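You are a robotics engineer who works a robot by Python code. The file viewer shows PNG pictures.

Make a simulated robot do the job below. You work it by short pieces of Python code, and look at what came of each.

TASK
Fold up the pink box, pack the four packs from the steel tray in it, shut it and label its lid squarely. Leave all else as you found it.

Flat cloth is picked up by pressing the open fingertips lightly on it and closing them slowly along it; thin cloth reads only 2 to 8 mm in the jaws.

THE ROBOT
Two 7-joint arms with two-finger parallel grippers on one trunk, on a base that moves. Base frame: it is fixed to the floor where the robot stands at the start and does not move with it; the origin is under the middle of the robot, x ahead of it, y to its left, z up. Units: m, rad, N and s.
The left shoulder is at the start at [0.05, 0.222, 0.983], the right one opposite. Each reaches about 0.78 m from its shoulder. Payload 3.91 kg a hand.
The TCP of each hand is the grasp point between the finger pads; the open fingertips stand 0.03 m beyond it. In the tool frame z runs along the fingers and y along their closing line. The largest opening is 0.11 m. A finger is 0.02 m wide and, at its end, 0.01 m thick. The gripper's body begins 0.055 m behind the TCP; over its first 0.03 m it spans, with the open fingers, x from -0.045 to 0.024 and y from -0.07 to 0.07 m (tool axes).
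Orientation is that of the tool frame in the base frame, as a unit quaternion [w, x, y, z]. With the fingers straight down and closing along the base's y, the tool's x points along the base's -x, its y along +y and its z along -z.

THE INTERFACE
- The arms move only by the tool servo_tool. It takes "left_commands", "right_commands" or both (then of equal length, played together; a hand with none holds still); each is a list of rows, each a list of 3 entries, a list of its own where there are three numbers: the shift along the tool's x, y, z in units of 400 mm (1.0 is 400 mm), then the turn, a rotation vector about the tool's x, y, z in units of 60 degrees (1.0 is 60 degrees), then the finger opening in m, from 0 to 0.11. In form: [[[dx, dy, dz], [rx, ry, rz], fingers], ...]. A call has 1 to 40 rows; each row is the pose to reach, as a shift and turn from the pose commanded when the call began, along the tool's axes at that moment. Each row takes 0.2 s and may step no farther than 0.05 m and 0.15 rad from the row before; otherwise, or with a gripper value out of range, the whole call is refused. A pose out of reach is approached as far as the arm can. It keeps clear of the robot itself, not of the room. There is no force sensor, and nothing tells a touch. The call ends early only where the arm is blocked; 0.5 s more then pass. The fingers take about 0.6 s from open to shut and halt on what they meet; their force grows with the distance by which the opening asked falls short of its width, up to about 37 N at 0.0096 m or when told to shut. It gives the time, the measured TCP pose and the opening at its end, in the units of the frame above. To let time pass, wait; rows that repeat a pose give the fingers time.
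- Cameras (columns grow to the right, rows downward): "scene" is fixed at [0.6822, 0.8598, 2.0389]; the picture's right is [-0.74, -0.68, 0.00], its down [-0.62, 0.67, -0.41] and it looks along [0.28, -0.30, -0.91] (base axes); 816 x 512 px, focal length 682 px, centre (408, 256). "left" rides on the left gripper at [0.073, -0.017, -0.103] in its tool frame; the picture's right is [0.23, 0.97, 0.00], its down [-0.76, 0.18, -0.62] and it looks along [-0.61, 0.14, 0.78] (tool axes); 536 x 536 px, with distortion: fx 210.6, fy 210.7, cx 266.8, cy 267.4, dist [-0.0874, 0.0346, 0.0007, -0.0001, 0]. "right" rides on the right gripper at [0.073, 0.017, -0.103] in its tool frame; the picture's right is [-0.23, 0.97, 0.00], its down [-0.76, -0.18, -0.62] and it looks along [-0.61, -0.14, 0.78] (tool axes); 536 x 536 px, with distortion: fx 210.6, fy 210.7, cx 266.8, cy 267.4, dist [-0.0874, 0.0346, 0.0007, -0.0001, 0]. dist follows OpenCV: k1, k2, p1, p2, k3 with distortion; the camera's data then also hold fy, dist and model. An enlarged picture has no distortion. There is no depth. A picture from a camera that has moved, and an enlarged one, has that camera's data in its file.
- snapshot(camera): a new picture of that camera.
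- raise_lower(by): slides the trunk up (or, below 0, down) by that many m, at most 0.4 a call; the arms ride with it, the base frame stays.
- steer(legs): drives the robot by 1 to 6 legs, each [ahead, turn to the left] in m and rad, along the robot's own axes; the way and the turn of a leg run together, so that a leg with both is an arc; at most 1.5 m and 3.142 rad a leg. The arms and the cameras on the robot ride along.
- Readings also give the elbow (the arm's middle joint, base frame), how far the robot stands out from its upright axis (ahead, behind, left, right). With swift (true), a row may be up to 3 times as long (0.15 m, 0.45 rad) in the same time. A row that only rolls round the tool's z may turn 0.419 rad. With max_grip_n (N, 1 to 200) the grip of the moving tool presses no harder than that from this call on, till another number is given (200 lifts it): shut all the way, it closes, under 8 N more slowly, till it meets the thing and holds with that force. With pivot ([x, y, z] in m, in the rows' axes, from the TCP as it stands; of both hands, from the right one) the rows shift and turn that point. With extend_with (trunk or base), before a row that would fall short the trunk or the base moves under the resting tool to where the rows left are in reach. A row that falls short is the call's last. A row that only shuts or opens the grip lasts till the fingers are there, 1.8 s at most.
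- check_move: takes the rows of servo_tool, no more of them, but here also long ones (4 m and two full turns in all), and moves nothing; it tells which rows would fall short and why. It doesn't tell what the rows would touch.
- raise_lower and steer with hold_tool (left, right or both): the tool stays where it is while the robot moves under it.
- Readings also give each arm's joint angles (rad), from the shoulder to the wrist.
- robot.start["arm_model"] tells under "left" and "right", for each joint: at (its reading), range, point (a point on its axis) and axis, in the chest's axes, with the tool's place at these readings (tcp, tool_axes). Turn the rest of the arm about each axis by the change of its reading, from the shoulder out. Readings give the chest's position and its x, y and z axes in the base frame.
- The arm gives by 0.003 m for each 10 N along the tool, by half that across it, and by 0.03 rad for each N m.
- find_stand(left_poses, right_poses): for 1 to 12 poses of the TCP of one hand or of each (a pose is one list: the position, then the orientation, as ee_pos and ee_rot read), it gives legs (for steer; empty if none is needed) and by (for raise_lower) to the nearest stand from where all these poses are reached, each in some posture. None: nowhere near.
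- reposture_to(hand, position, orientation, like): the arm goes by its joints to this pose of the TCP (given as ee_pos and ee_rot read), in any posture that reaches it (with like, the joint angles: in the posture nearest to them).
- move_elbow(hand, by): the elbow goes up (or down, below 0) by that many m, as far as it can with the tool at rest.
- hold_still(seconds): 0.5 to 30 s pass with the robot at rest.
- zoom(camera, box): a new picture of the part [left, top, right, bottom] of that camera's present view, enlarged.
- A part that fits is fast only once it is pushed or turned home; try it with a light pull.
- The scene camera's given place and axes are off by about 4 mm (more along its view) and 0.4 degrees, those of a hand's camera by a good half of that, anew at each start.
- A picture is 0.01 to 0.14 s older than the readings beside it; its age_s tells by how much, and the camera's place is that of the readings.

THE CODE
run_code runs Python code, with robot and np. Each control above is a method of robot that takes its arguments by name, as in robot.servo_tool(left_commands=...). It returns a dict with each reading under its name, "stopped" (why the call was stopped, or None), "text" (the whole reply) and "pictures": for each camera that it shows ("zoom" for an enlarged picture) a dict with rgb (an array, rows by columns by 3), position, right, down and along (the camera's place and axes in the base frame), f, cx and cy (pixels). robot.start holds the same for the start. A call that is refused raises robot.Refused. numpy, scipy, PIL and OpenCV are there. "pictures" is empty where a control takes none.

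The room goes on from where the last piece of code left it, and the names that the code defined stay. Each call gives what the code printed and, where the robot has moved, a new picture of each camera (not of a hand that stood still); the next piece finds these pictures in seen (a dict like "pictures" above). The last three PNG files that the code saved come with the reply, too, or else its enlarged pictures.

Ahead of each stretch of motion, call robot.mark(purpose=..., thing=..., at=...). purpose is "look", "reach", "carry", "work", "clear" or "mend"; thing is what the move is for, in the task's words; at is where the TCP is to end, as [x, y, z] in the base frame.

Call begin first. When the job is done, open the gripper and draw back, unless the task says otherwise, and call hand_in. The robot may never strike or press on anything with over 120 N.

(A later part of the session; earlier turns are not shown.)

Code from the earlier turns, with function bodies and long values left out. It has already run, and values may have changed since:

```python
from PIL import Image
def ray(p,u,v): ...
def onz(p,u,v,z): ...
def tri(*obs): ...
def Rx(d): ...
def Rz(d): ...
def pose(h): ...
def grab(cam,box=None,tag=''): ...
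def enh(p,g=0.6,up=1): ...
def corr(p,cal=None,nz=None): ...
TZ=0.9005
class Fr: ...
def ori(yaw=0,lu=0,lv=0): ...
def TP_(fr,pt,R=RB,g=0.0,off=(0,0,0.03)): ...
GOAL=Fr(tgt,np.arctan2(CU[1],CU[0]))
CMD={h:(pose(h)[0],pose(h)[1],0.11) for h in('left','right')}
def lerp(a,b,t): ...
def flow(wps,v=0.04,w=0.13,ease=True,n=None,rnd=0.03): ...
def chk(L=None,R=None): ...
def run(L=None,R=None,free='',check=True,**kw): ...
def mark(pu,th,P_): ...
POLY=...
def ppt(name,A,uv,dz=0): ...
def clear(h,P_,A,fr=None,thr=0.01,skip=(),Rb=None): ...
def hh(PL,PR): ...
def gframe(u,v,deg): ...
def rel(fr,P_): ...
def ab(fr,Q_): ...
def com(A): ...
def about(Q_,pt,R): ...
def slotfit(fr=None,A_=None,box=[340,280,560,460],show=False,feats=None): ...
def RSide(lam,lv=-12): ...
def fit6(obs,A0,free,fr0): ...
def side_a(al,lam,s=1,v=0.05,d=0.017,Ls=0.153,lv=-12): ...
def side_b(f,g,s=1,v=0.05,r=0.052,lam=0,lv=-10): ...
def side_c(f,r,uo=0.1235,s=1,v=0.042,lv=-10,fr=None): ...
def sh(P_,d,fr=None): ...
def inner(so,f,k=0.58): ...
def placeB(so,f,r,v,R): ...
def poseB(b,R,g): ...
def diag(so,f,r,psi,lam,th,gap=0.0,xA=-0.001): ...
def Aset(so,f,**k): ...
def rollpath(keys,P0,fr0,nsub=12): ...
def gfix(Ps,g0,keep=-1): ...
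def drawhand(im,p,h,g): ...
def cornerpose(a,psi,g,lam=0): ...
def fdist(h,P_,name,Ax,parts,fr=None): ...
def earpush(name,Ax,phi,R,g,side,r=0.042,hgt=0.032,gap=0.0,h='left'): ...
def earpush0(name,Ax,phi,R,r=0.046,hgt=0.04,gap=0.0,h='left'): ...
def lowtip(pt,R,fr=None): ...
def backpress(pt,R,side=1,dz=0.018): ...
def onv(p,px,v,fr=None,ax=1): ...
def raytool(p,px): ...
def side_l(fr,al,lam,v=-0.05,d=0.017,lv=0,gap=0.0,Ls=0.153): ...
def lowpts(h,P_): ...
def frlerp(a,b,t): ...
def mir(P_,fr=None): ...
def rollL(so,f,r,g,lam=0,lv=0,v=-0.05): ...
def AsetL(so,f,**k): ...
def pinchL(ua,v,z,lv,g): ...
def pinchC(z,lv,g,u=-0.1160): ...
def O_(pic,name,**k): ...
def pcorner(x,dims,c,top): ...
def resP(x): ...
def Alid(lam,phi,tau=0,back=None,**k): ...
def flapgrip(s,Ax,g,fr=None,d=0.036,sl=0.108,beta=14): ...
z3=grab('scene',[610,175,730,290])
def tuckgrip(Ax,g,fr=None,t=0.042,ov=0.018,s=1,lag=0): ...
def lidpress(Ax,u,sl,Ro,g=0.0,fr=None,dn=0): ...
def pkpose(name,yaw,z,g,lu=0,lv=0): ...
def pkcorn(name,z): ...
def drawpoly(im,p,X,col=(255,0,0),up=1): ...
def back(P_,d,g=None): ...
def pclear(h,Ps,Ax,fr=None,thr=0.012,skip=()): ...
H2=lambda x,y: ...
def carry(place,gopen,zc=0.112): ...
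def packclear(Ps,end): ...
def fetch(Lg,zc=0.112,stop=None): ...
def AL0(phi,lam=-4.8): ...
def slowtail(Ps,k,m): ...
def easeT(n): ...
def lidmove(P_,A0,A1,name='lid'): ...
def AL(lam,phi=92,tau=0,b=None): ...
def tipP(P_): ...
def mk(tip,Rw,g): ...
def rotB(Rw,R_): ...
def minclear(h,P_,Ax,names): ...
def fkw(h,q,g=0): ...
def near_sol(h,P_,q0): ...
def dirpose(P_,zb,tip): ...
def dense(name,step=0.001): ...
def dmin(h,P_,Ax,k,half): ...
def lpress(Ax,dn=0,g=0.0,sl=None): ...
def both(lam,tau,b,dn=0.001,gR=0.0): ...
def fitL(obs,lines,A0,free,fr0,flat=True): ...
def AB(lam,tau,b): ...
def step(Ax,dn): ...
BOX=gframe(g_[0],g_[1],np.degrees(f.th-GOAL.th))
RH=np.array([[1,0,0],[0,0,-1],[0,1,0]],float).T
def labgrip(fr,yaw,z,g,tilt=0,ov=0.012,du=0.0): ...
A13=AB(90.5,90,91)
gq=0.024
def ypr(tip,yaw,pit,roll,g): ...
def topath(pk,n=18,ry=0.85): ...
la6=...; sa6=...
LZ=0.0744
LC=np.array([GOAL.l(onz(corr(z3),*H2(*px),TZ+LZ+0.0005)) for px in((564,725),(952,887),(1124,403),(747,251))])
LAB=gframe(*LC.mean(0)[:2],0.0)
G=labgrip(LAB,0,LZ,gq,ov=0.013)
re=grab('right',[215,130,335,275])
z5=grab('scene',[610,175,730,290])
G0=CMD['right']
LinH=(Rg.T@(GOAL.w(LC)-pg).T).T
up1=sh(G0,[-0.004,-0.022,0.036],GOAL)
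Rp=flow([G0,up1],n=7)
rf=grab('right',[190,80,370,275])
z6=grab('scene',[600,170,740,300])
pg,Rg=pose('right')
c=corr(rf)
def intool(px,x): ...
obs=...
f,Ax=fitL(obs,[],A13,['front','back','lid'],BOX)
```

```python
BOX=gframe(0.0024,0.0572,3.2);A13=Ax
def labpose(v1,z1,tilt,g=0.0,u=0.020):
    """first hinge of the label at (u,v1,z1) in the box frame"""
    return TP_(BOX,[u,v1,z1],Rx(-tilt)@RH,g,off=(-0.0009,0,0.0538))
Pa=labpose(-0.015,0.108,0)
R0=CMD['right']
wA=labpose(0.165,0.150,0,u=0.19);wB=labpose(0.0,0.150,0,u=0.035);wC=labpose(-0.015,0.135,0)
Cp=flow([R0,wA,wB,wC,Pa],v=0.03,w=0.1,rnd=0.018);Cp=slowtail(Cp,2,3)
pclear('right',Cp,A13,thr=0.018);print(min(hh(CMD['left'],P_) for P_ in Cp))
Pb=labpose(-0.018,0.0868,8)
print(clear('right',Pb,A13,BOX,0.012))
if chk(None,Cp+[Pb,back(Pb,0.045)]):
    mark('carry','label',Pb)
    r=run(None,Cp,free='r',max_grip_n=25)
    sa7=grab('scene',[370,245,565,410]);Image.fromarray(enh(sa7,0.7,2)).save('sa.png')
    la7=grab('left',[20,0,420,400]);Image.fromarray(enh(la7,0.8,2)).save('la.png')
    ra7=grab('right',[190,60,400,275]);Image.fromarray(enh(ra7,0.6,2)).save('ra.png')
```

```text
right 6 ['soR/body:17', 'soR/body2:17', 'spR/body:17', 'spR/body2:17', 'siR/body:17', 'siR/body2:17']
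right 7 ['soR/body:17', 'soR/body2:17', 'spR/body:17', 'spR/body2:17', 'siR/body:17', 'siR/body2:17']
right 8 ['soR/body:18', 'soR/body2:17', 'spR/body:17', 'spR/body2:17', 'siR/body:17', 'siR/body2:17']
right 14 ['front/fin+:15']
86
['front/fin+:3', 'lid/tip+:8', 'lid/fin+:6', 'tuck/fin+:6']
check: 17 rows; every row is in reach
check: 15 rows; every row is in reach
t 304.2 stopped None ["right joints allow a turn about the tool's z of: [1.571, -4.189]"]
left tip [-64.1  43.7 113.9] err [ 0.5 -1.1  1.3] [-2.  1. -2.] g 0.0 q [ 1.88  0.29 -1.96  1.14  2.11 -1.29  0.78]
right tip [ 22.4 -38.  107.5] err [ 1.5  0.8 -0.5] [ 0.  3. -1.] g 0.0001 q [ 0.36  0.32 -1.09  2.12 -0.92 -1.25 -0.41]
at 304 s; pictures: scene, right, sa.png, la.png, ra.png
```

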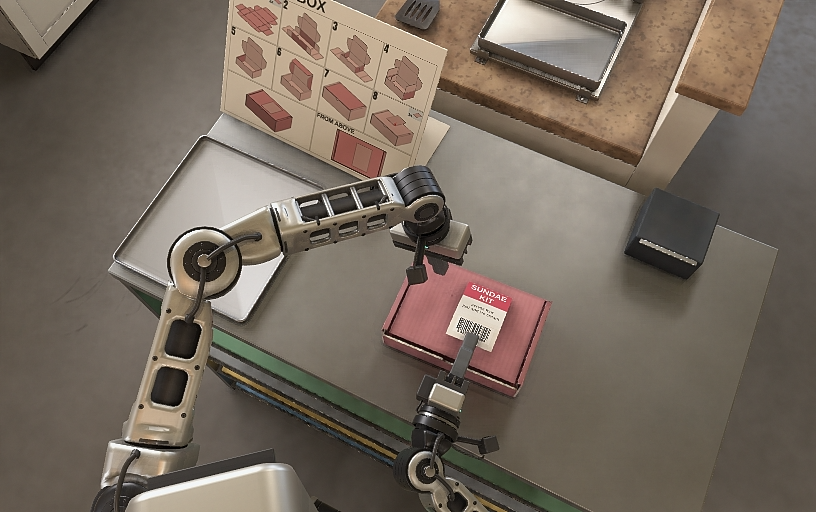

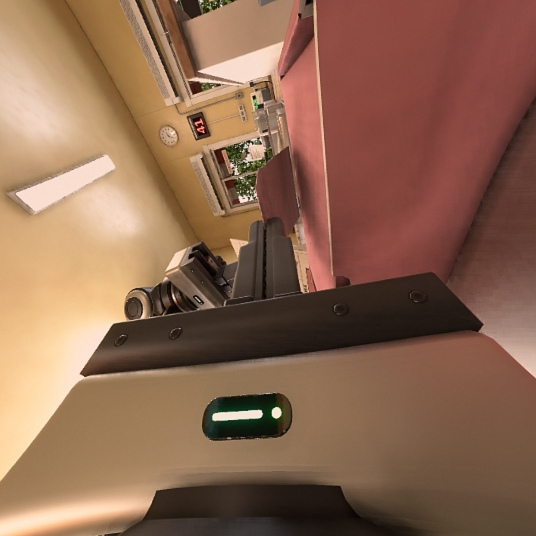

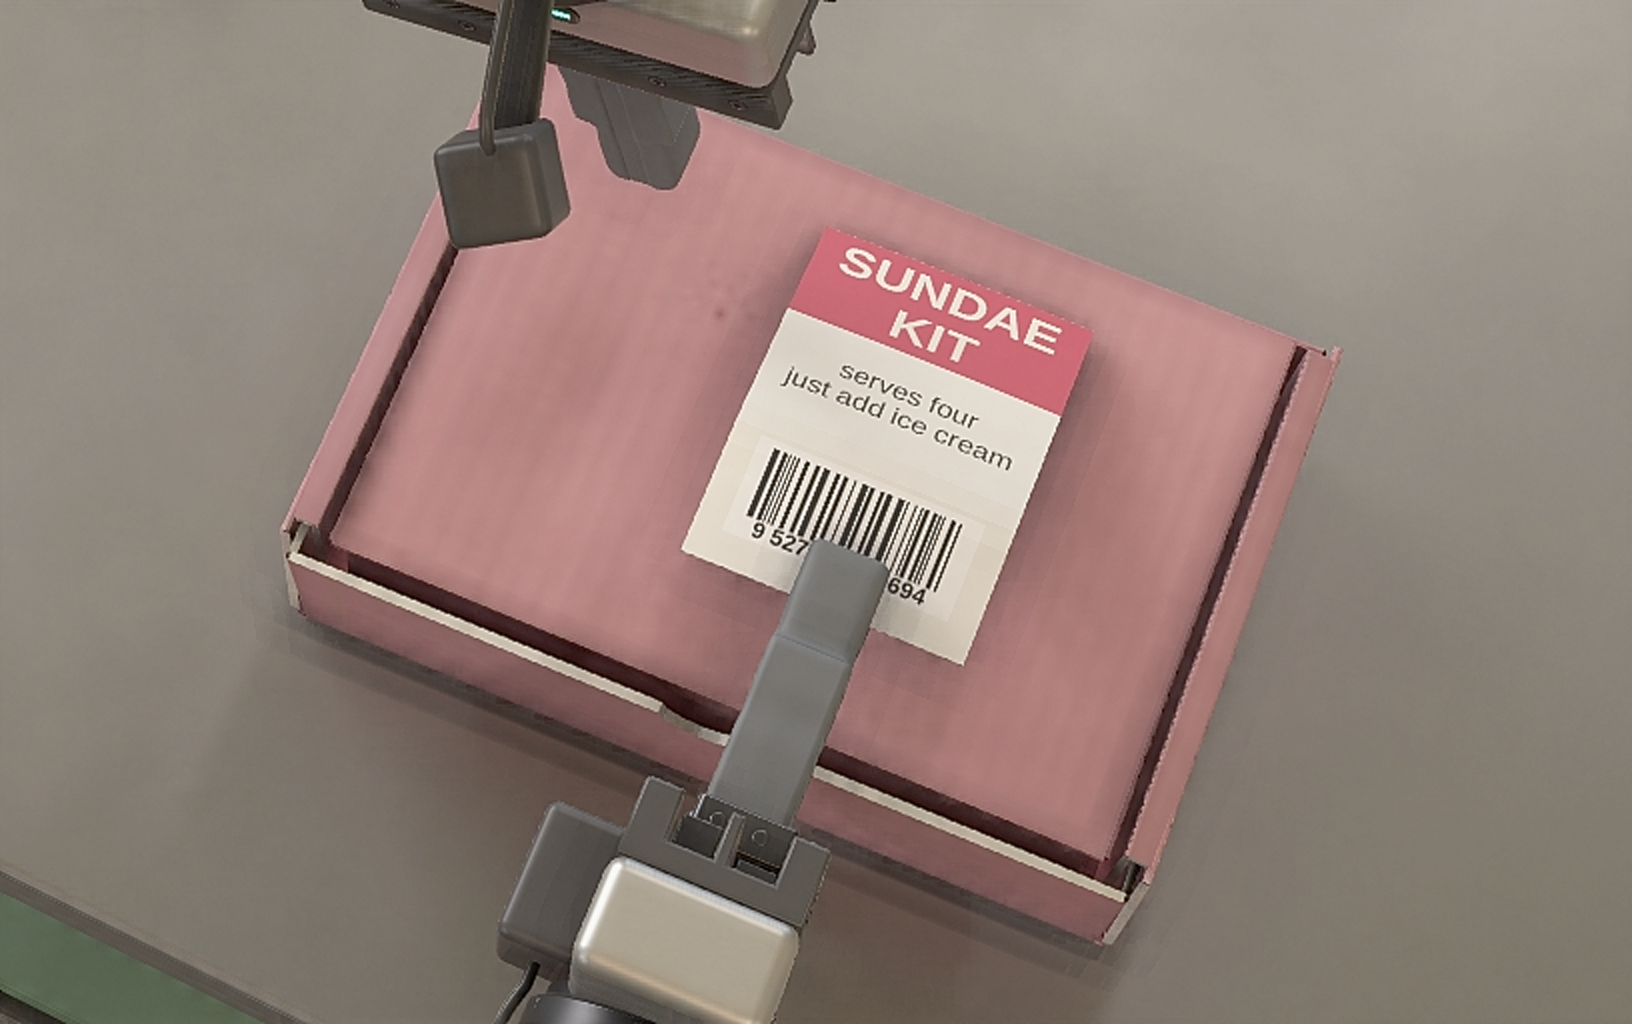

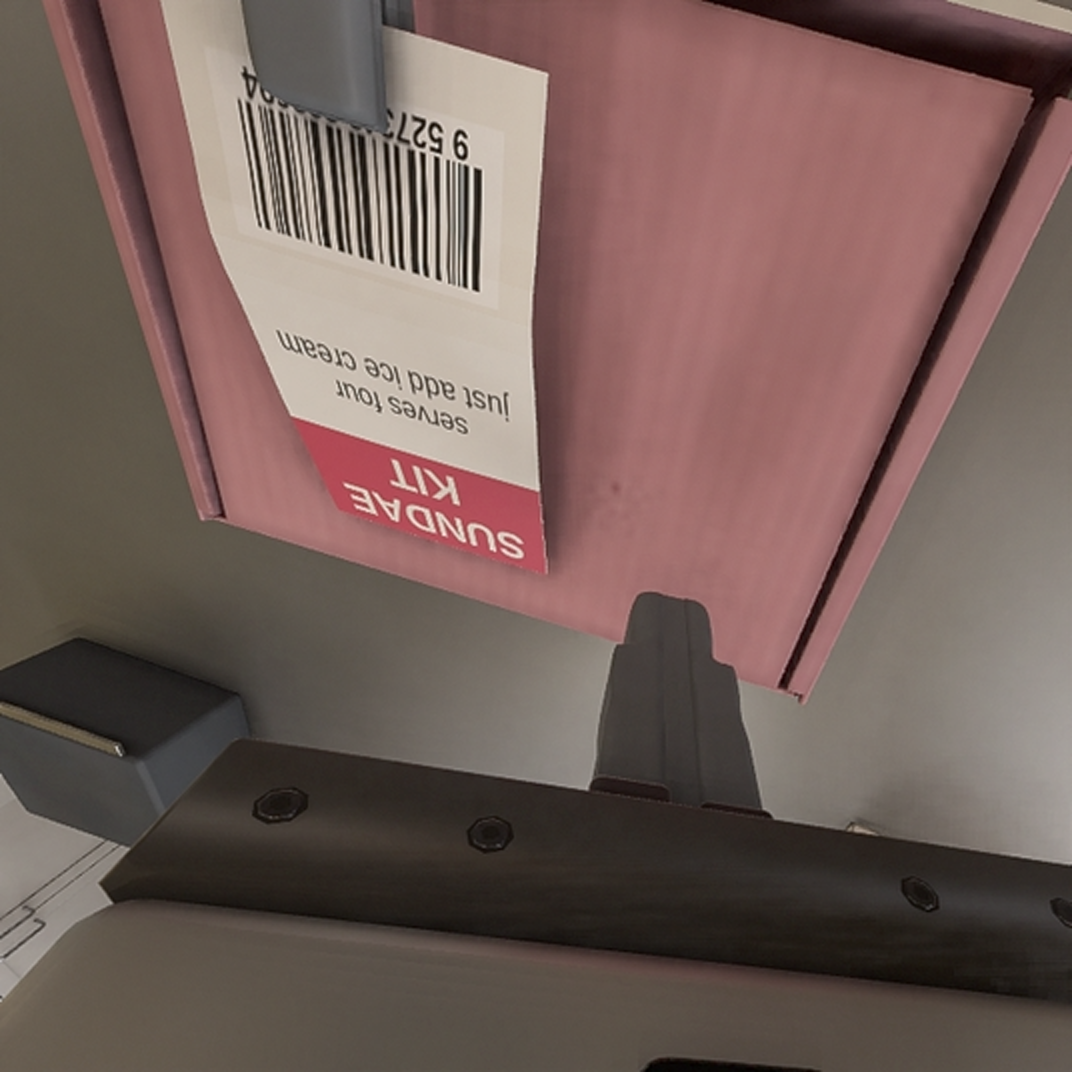

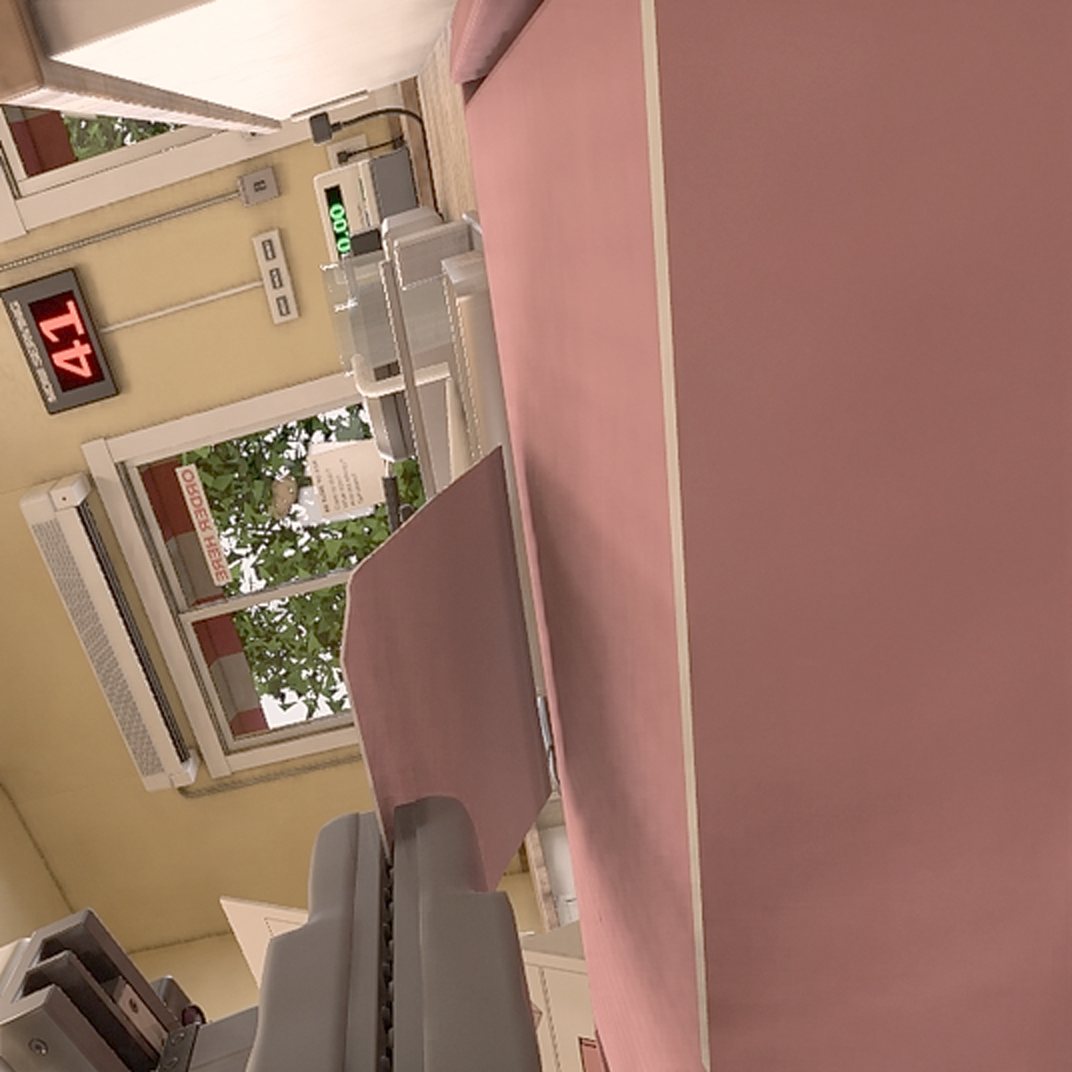

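```python
cs=corr(sa7);cl=corr(la7);cr=corr(ra7)
for nm,ob in(('far L',[(cs,*H2(827,228)),(cl,*H2(547,574)),(cr,*H2(553,790))]),('far R',[(cs,*H2(1093,331)),(cl,*H2(338,508)),(cr,*H2(500,446))]),('near L',[(cs,*H2(682,549)),(cl,*H2(548,73))]),('near R',[(cs,*H2(963,665)),(cr,*H2(342,662))])):
    X,e=tri(*ob);print(nm,(BOX.l(X)*1000).round(1),np.round(np.array(e)*1000,1))
def sz(px,z,c=cs): return BOX.l(onz(c,*H2(*px),TZ+z))
a,b=sz((682,549),0.1075),sz((963,665),0.1075);print('near',(a*1000).round(1),(b*1000).round(1),np.degrees(np.arctan2(*(b-a)[1::-1])))
a,b=sz((827,228),0.082),sz((1093,331),0.082);print('far',(a*1000).round(1),(b*1000).round(1),np.degrees(np.arctan2(*(b-a)[1::-1])))
a,b=sz((331,541),0.0713),sz((1111,858),0.0713);print('lid front',(a*1000).round(1),(b*1000).round(1),np.degrees(np.arctan2(*(b-a)[1::-1])))
a,b=sz((790,141),0.075),sz((1290,343),0.075);print('lid back',(a*1000).round(1),(b*1000).round(1),np.degrees(np.arctan2(*(b-a)[1::-1])))
a,b=sz((291,556),0.074),sz((1123,899),0.074);print('front wall',(a*1000).round(1),(b*1000).round(1),np.degrees(np.arctan2(*(b-a)[1::-1])))
```

```text
far L [-18.5  55.9  79.7] [0.6 1.5 1.6]
far R [57.6 55.  80. ] [0.2 1.1 1.3]
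near L [-19.8 -52.7 106.6] [0.8 0.8]
near R [ 57.4 -53.2 108.5] [0.7 0.7]
near [-19.2 -52.4 107.5] [ 56.8 -53.1 107.5] -0.540176143832463
far [-18.2  54.3  82. ] [57.4 54.3 82. ] 0.0031590989088767156
lid front [-107.3  -74.9   71.3] [109.1 -74.7  71.3] 0.06456901137415177
lid back [-37.   77.1  75. ] [107.   74.4  75. ] -1.0570995076513259
front wall [-114.9  -83.5   74. ] [115.2 -84.2  74. ] -0.16460335239398916
at 304 s; pictures: none, as the robot has not moved
```

```python
R0=CMD['right']
def yawed(P_,deg,pt): return ab(BOX,about(rel(BOX,P_),pt,Rz(deg)))
Pc=yawed(labpose(-0.0138,0.1025,0),0.25,[0.02,0,0]);Pb=yawed(labpose(-0.0175,0.0875,8),0.25,[0.02,0,0])
Rp=flow([R0,Pc],n=2)+flow([Pc,Pb],n=5)
GP=0.028
def dab(v,dz,g=GP): return TP_(BOX,[0.020,v,0.0735+0.0288*v+0.0004+dz],ori(0,0,-1.6),g)
Lp=flow([CMD['left'][:2]+(GP,),sh(dab(0.039,0.034),[-0.03,0,0]),dab(0.039,0.018)],n=7,rnd=0.015)
print([(tipP(P_)*1000).round().tolist() for P_ in Lp],min(hh(a,b_) for a,b_ in zip(Lp,Rp)))
mark('carry','label',Pb)
r=run(Lp,Rp,free='l',max_grip_n=25)
sa8=grab('scene',[370,245,565,410]);Image.fromarray(enh(sa8,0.7,2)).save('sa.png')
la8=grab('left',[100,0,450,350]);Image.fromarray(enh(la8,0.8,2)).save('la.png')
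ra8=grab('right',[190,60,400,275]);Image.fromarray(enh(ra8,0.6,2)).save('ra.png')
```

```text
[[-58.0, 44.0, 112.0], [-44.0, 43.0, 111.0], [-30.0, 41.0, 110.0], [-16.0, 40.0, 109.0], [-2.0, 39.0, 104.0], [13.0, 39.0, 97.0], [20.0, 39.0, 93.0]] 68
check: 7 rows; every row is in reach
t 306.1 stopped None ["left joints allow a turn about the tool's z of: [3.84, -2.269]", "right joints allow a turn about the tool's z of: [1.222, -4.189]"]
left tip [19.4 39.8 91.6] err [-0.8  0.8 -1.4] [-0. -5.  1.] g 0.0279 q [ 1.82 -0.1  -2.01  0.82  2.06 -1.4   0.88]
right tip [ 21.6 -41.1  90.6] err [ 0.6 -0.1 -0.4] [ 4. -1.  0.] g 0.0001 q [ 0.36  0.3  -1.06  2.15 -0.77 -1.31 -0.5 ]
at 306 s; pictures: scene, right, left, sa.png, la.png, ra.png
```

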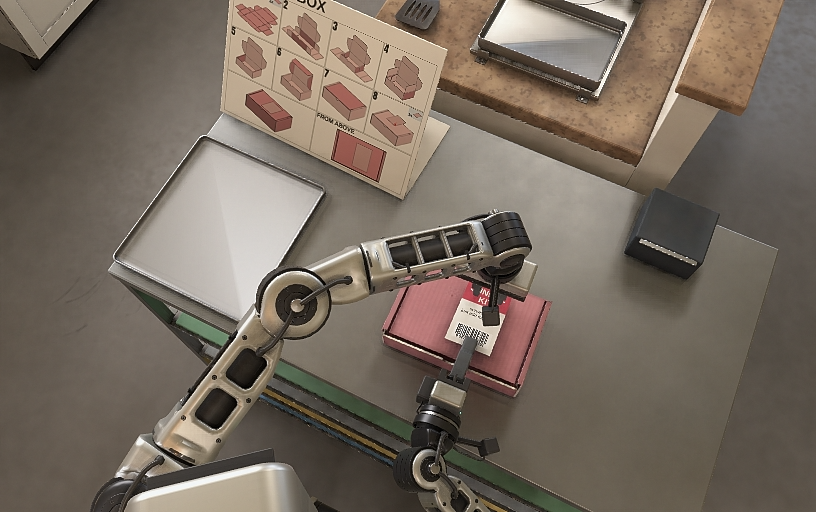

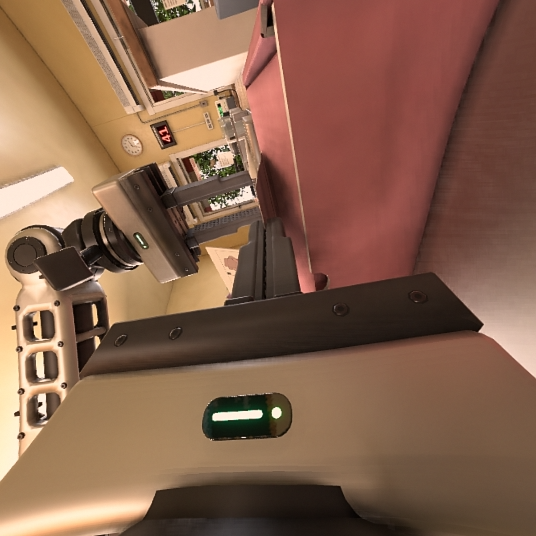

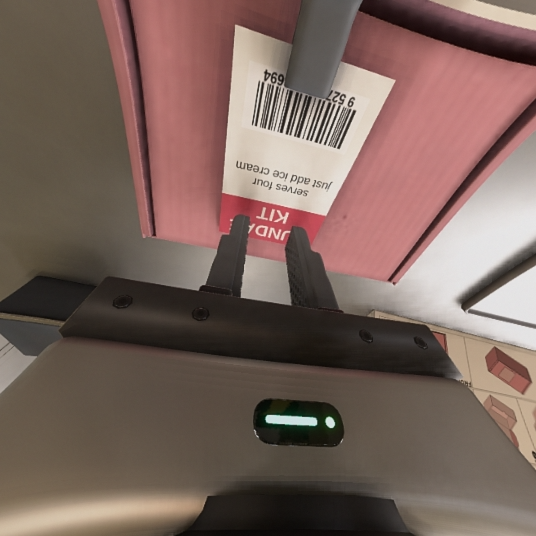

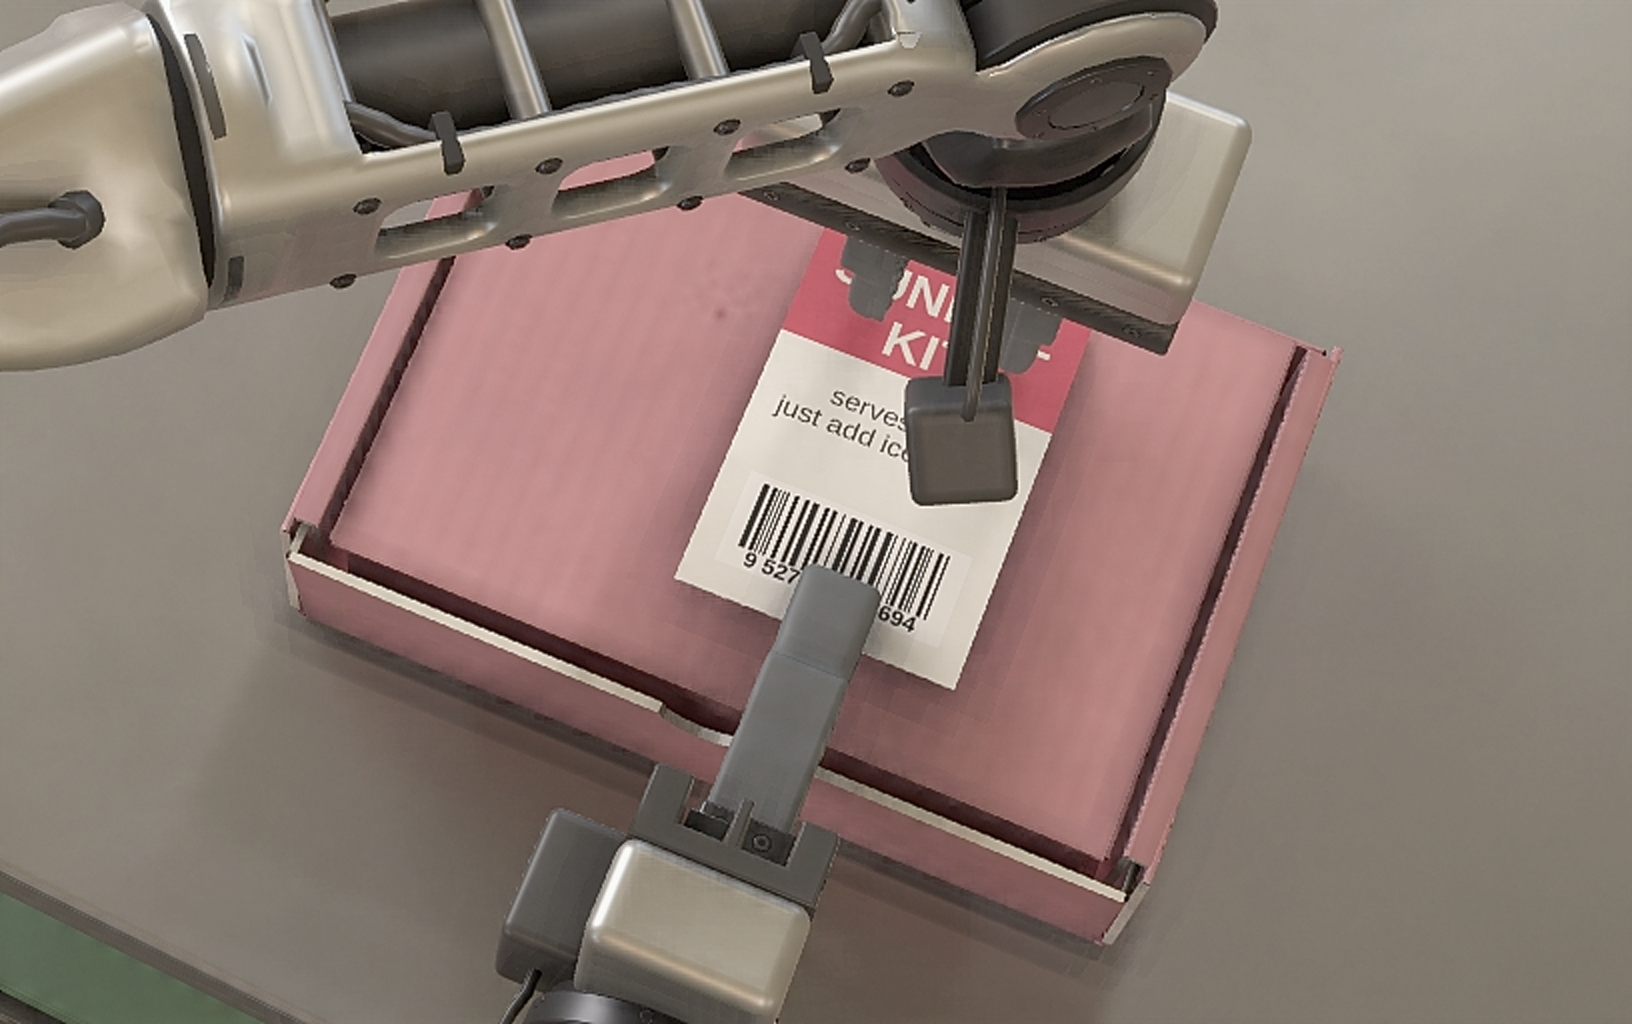

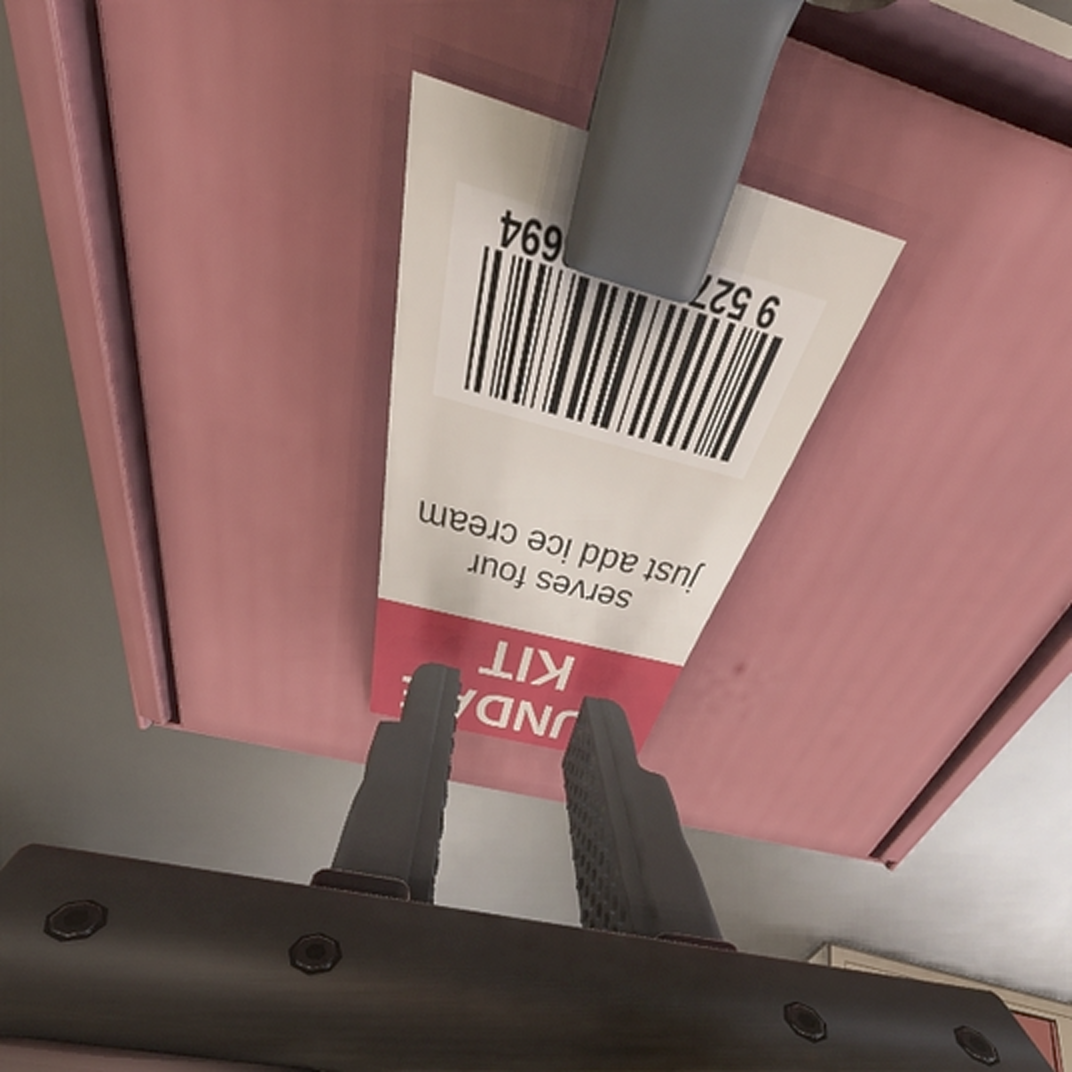

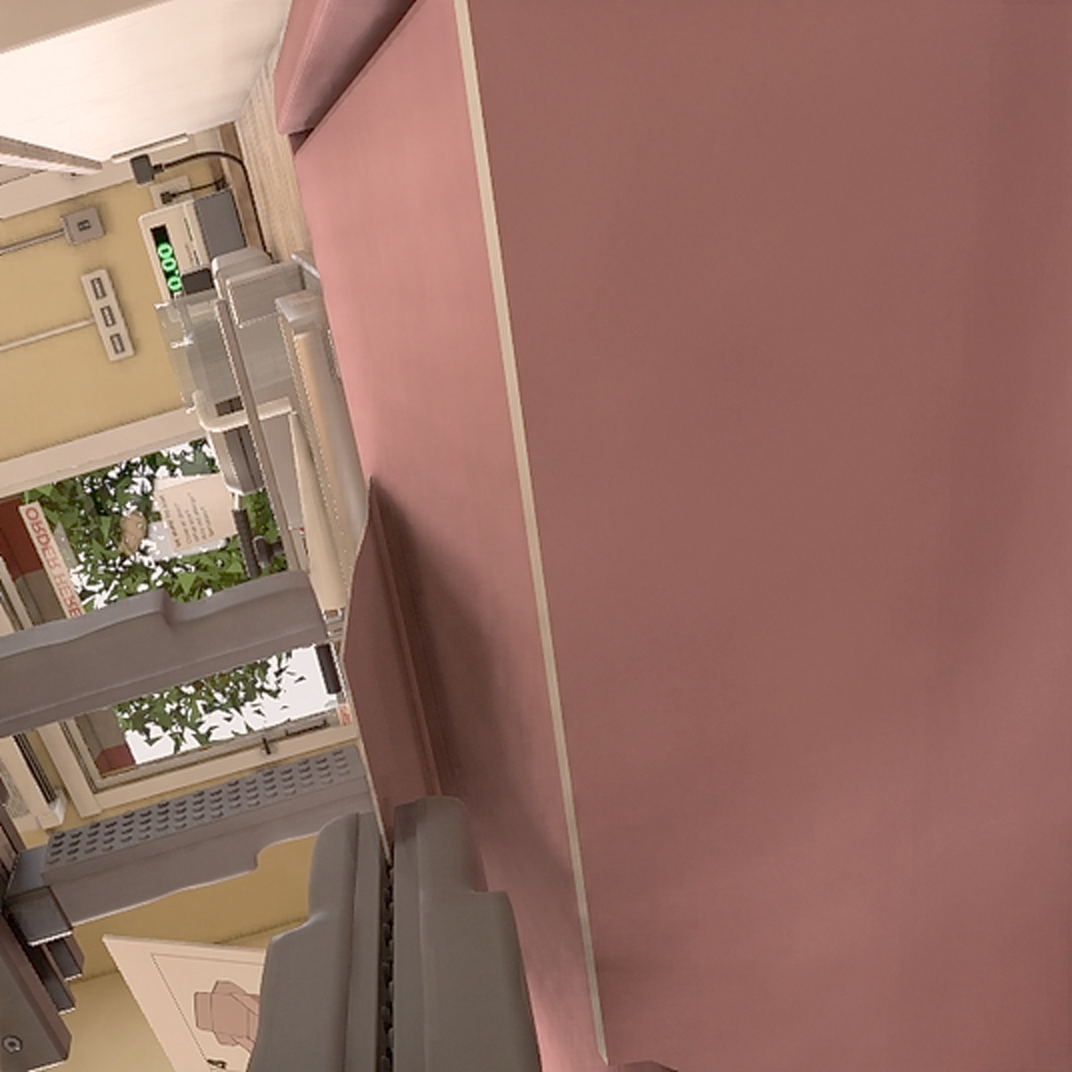

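```python
D3=dab(0.039,-0.0028)
Lp=[lerp(CMD['left'],D3,t) for t in(0.35,0.7,0.9,1.0)]
mark('work','label',D3)
r=run(Lp,None,max_grip_n=25)
R0=CMD['right'];upv=-R0[1][:,1]
o1=(R0[0]+upv*0.0035,R0[1],0.008);o2=back(o1,0.02);o3=sh(back(o1,0.06),[0.004,0,0.006])
Rp=[o1,o1,lerp(o1,o2,0.4),o2,lerp(o2,o3,0.6),o3]
if chk(None,Rp):
    mark('clear','label',o3)
    r=run(None,Rp,free='r',max_grip_n=25)
sa9=grab('scene',[370,245,565,410]);Image.fromarray(enh(sa9,0.7,2)).save('sa.png')
la9=grab('left',[100,0,450,350]);Image.fromarray(enh(la9,0.8,2)).save('la.png')
ra9=grab('right',[190,60,400,275]);Image.fromarray(enh(ra9,0.6,2)).save('ra.png')
```

```text
check: 4 rows; every row is in reach
t 307.3 stopped None ["left joints allow a turn about the tool's z of: [3.84, -2.269]"]
left tip [20.3 38.  74.3] err [ 0.3 -1.   2.1] [-1. -0.  4.] g 0.0279 q [ 1.79 -0.1  -2.02  0.83  2.03 -1.38  0.89]
right tip [ 21.6 -41.1  90.5] err [ 0.6 -0.1 -0.5] [ 4. -1.  0.] g 0.0001 q [ 0.36  0.3  -1.06  2.15 -0.77 -1.31 -0.5 ]
check: 6 rows; every row is in reach
check: 6 rows; every row is in reach
t 309.6 stopped None ["right joints allow a turn about the tool's z of: [0.873, -3.142]"]
left tip [20.3 38.2 74.3] err [ 0.3 -0.8  2.1] [-1. -0.  1.] g 0.0282 q [ 1.8  -0.1  -2.02  0.83  2.05 -1.37  0.89]
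right tip [  23.9 -100.7  109.7] err [-1.4 -0.8  0.9] [ 4. -1.  0.] g 0.0086 q [ 0.28  0.32 -1.14  2.35 -0.87 -1.44 -0.58]
at 310 s; pictures: scene, right, left, sa.png, la.png, ra.png
```

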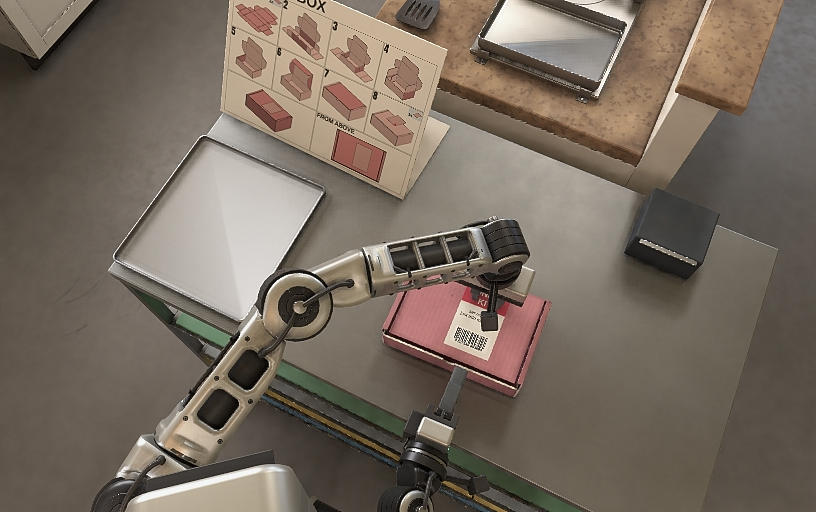

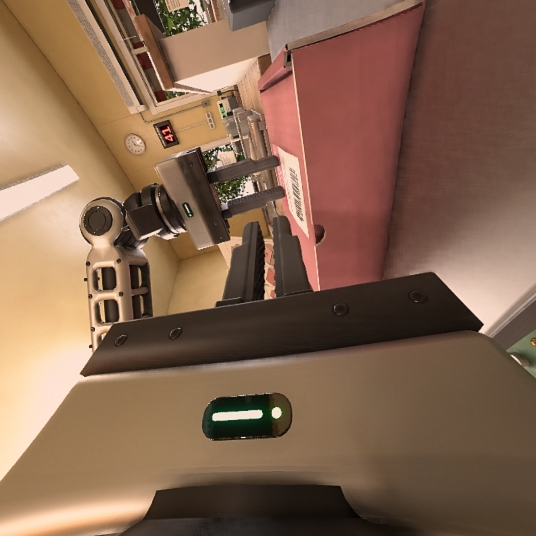

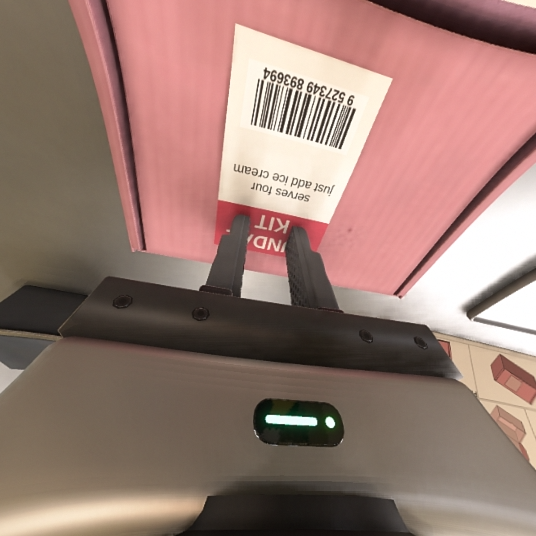

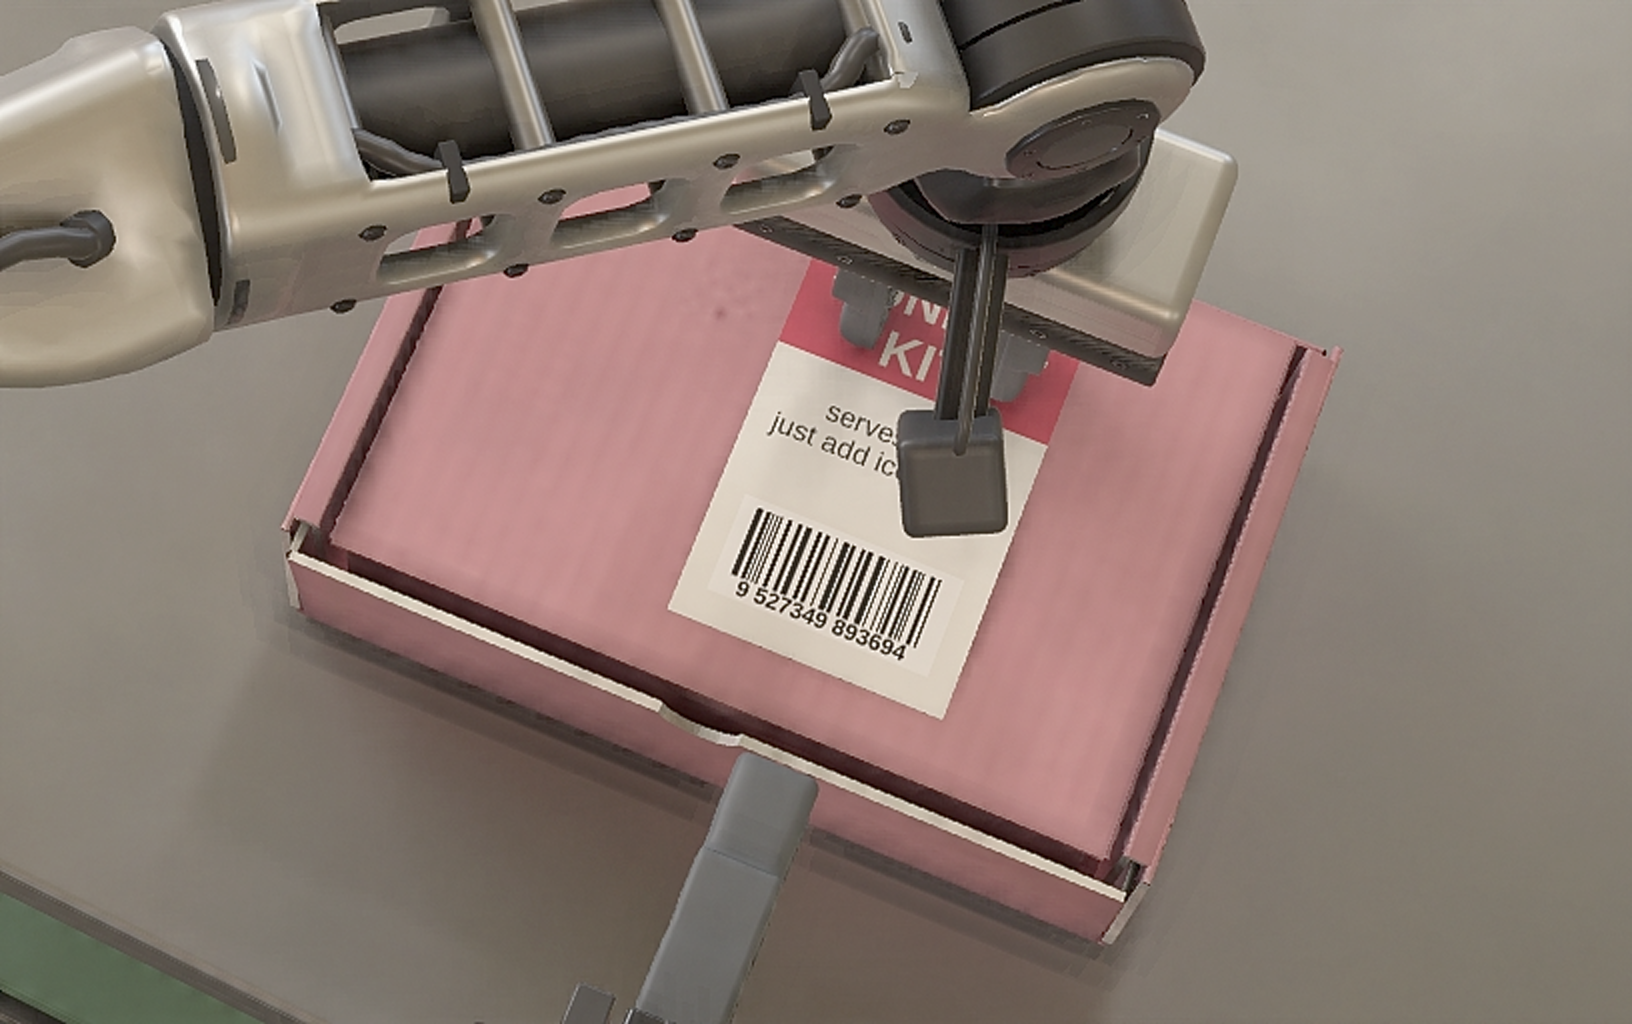

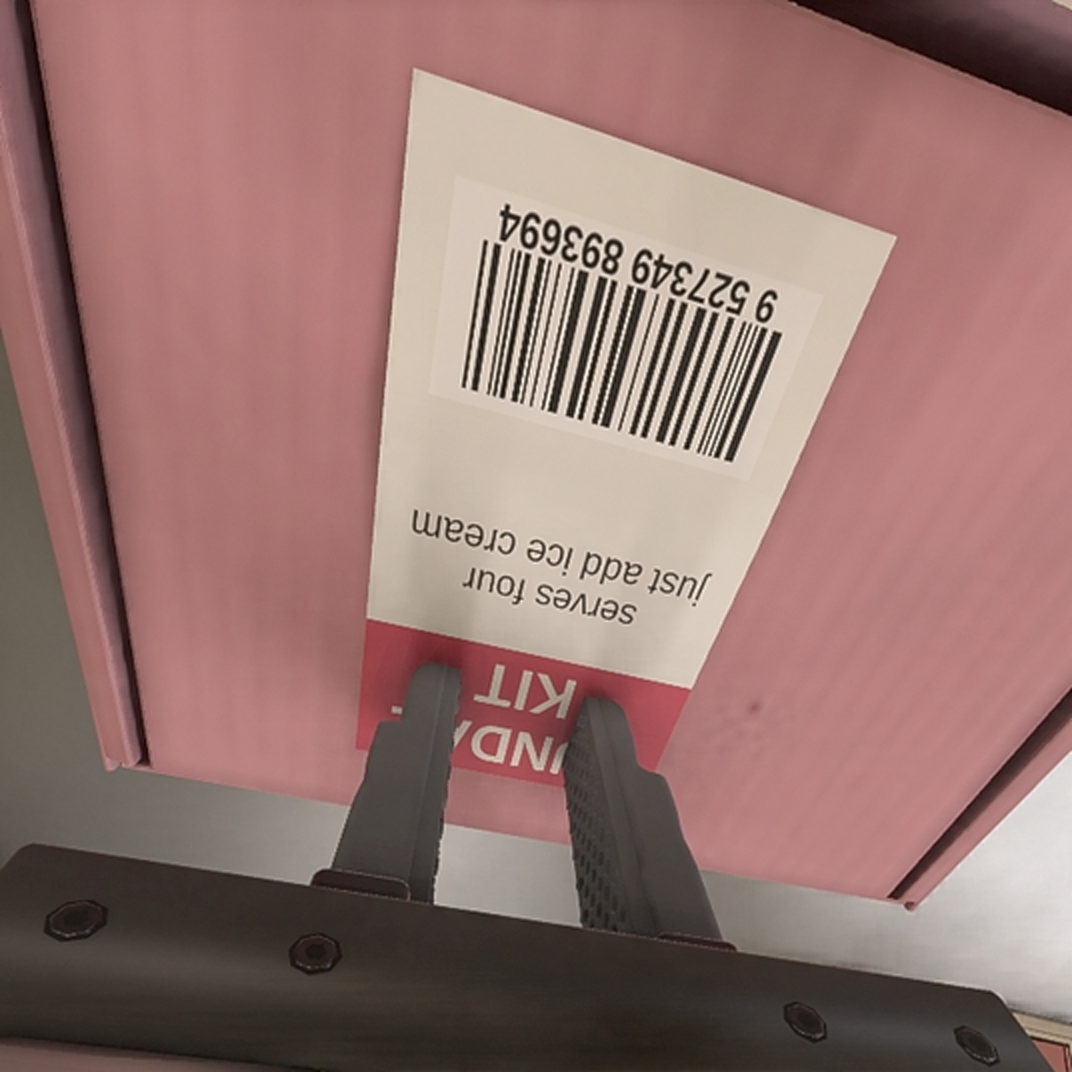

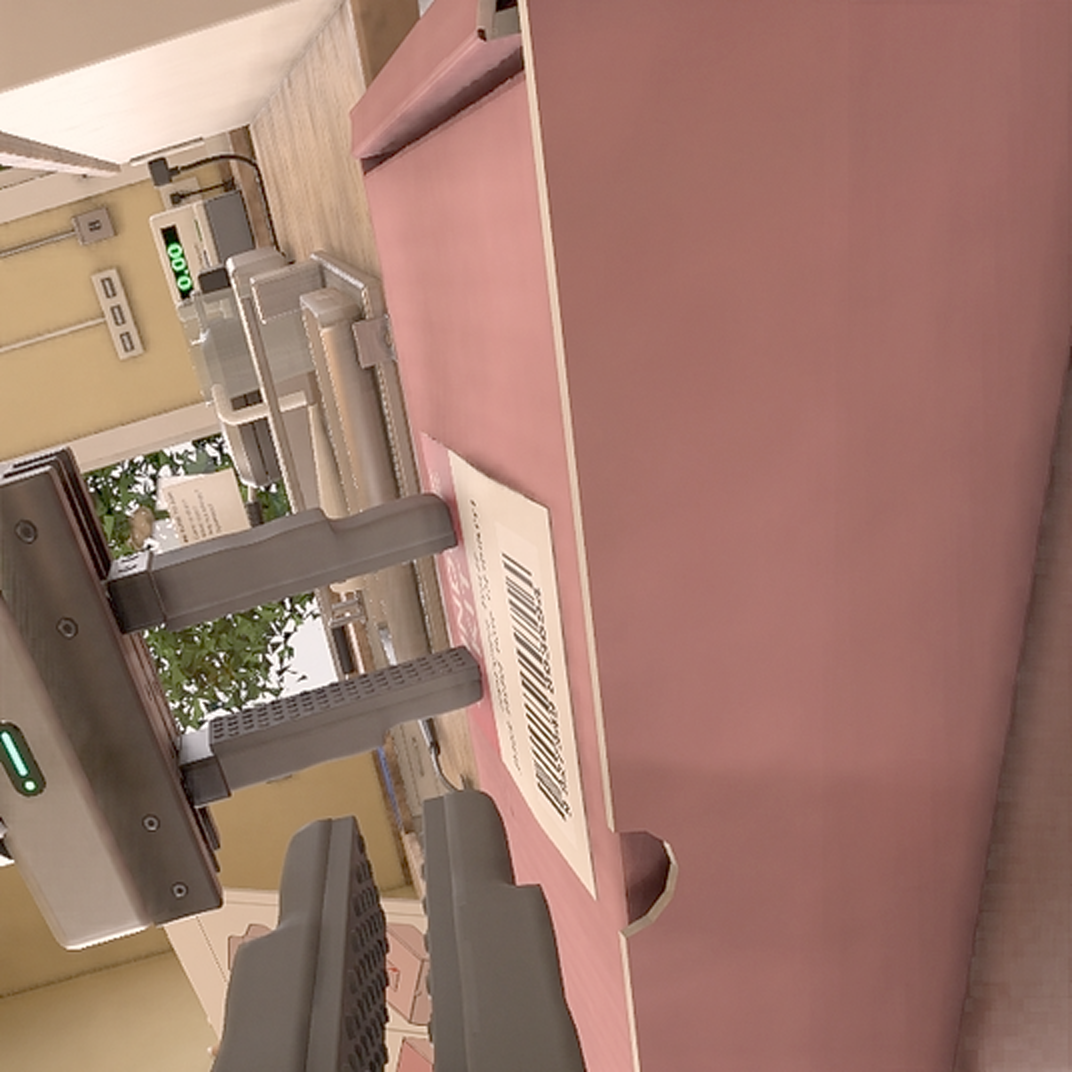

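```python
def hop(v0,v1,dz=-0.0040):
    return [dab(v0,0.007),dab((v0+v1)/2,0.012),dab(v1,0.007),dab(v1,-0.001),dab(v1,dz),dab(v1,dz)]
Lp=hop(0.039,0.0)+hop(0.0,-0.039)
print(min(hh(P_,CMD['right']) for P_ in Lp))
mark('work','label',Lp[-1])
r=run(Lp,None,max_grip_n=25)
ra10=grab('right',[230,110,360,260]);Image.fromarray(enh(ra10,0.7,2)).save('ra.png')
```

```text
39
check: 12 rows; every row is in reach
t 312.0 stopped None ["left joints allow a turn about the tool's z of: [4.189, -2.094]"]
left tip [ 20.2 -38.6  72.2] err [0.1 0.2 3.4] [ 5. -1.  5.] g 0.0279 q [ 1.94  0.02 -2.06  1.33  2.04 -1.22  1.19]
right tip [ 24.4 -99.6 109.9] err [-0.7  0.5  0.9] [ 4. -1.  0.] g 0.0086 q [ 0.28  0.31 -1.14  2.35 -0.87 -1.44 -0.59]
at 312 s; pictures: scene, left, ra.png
```

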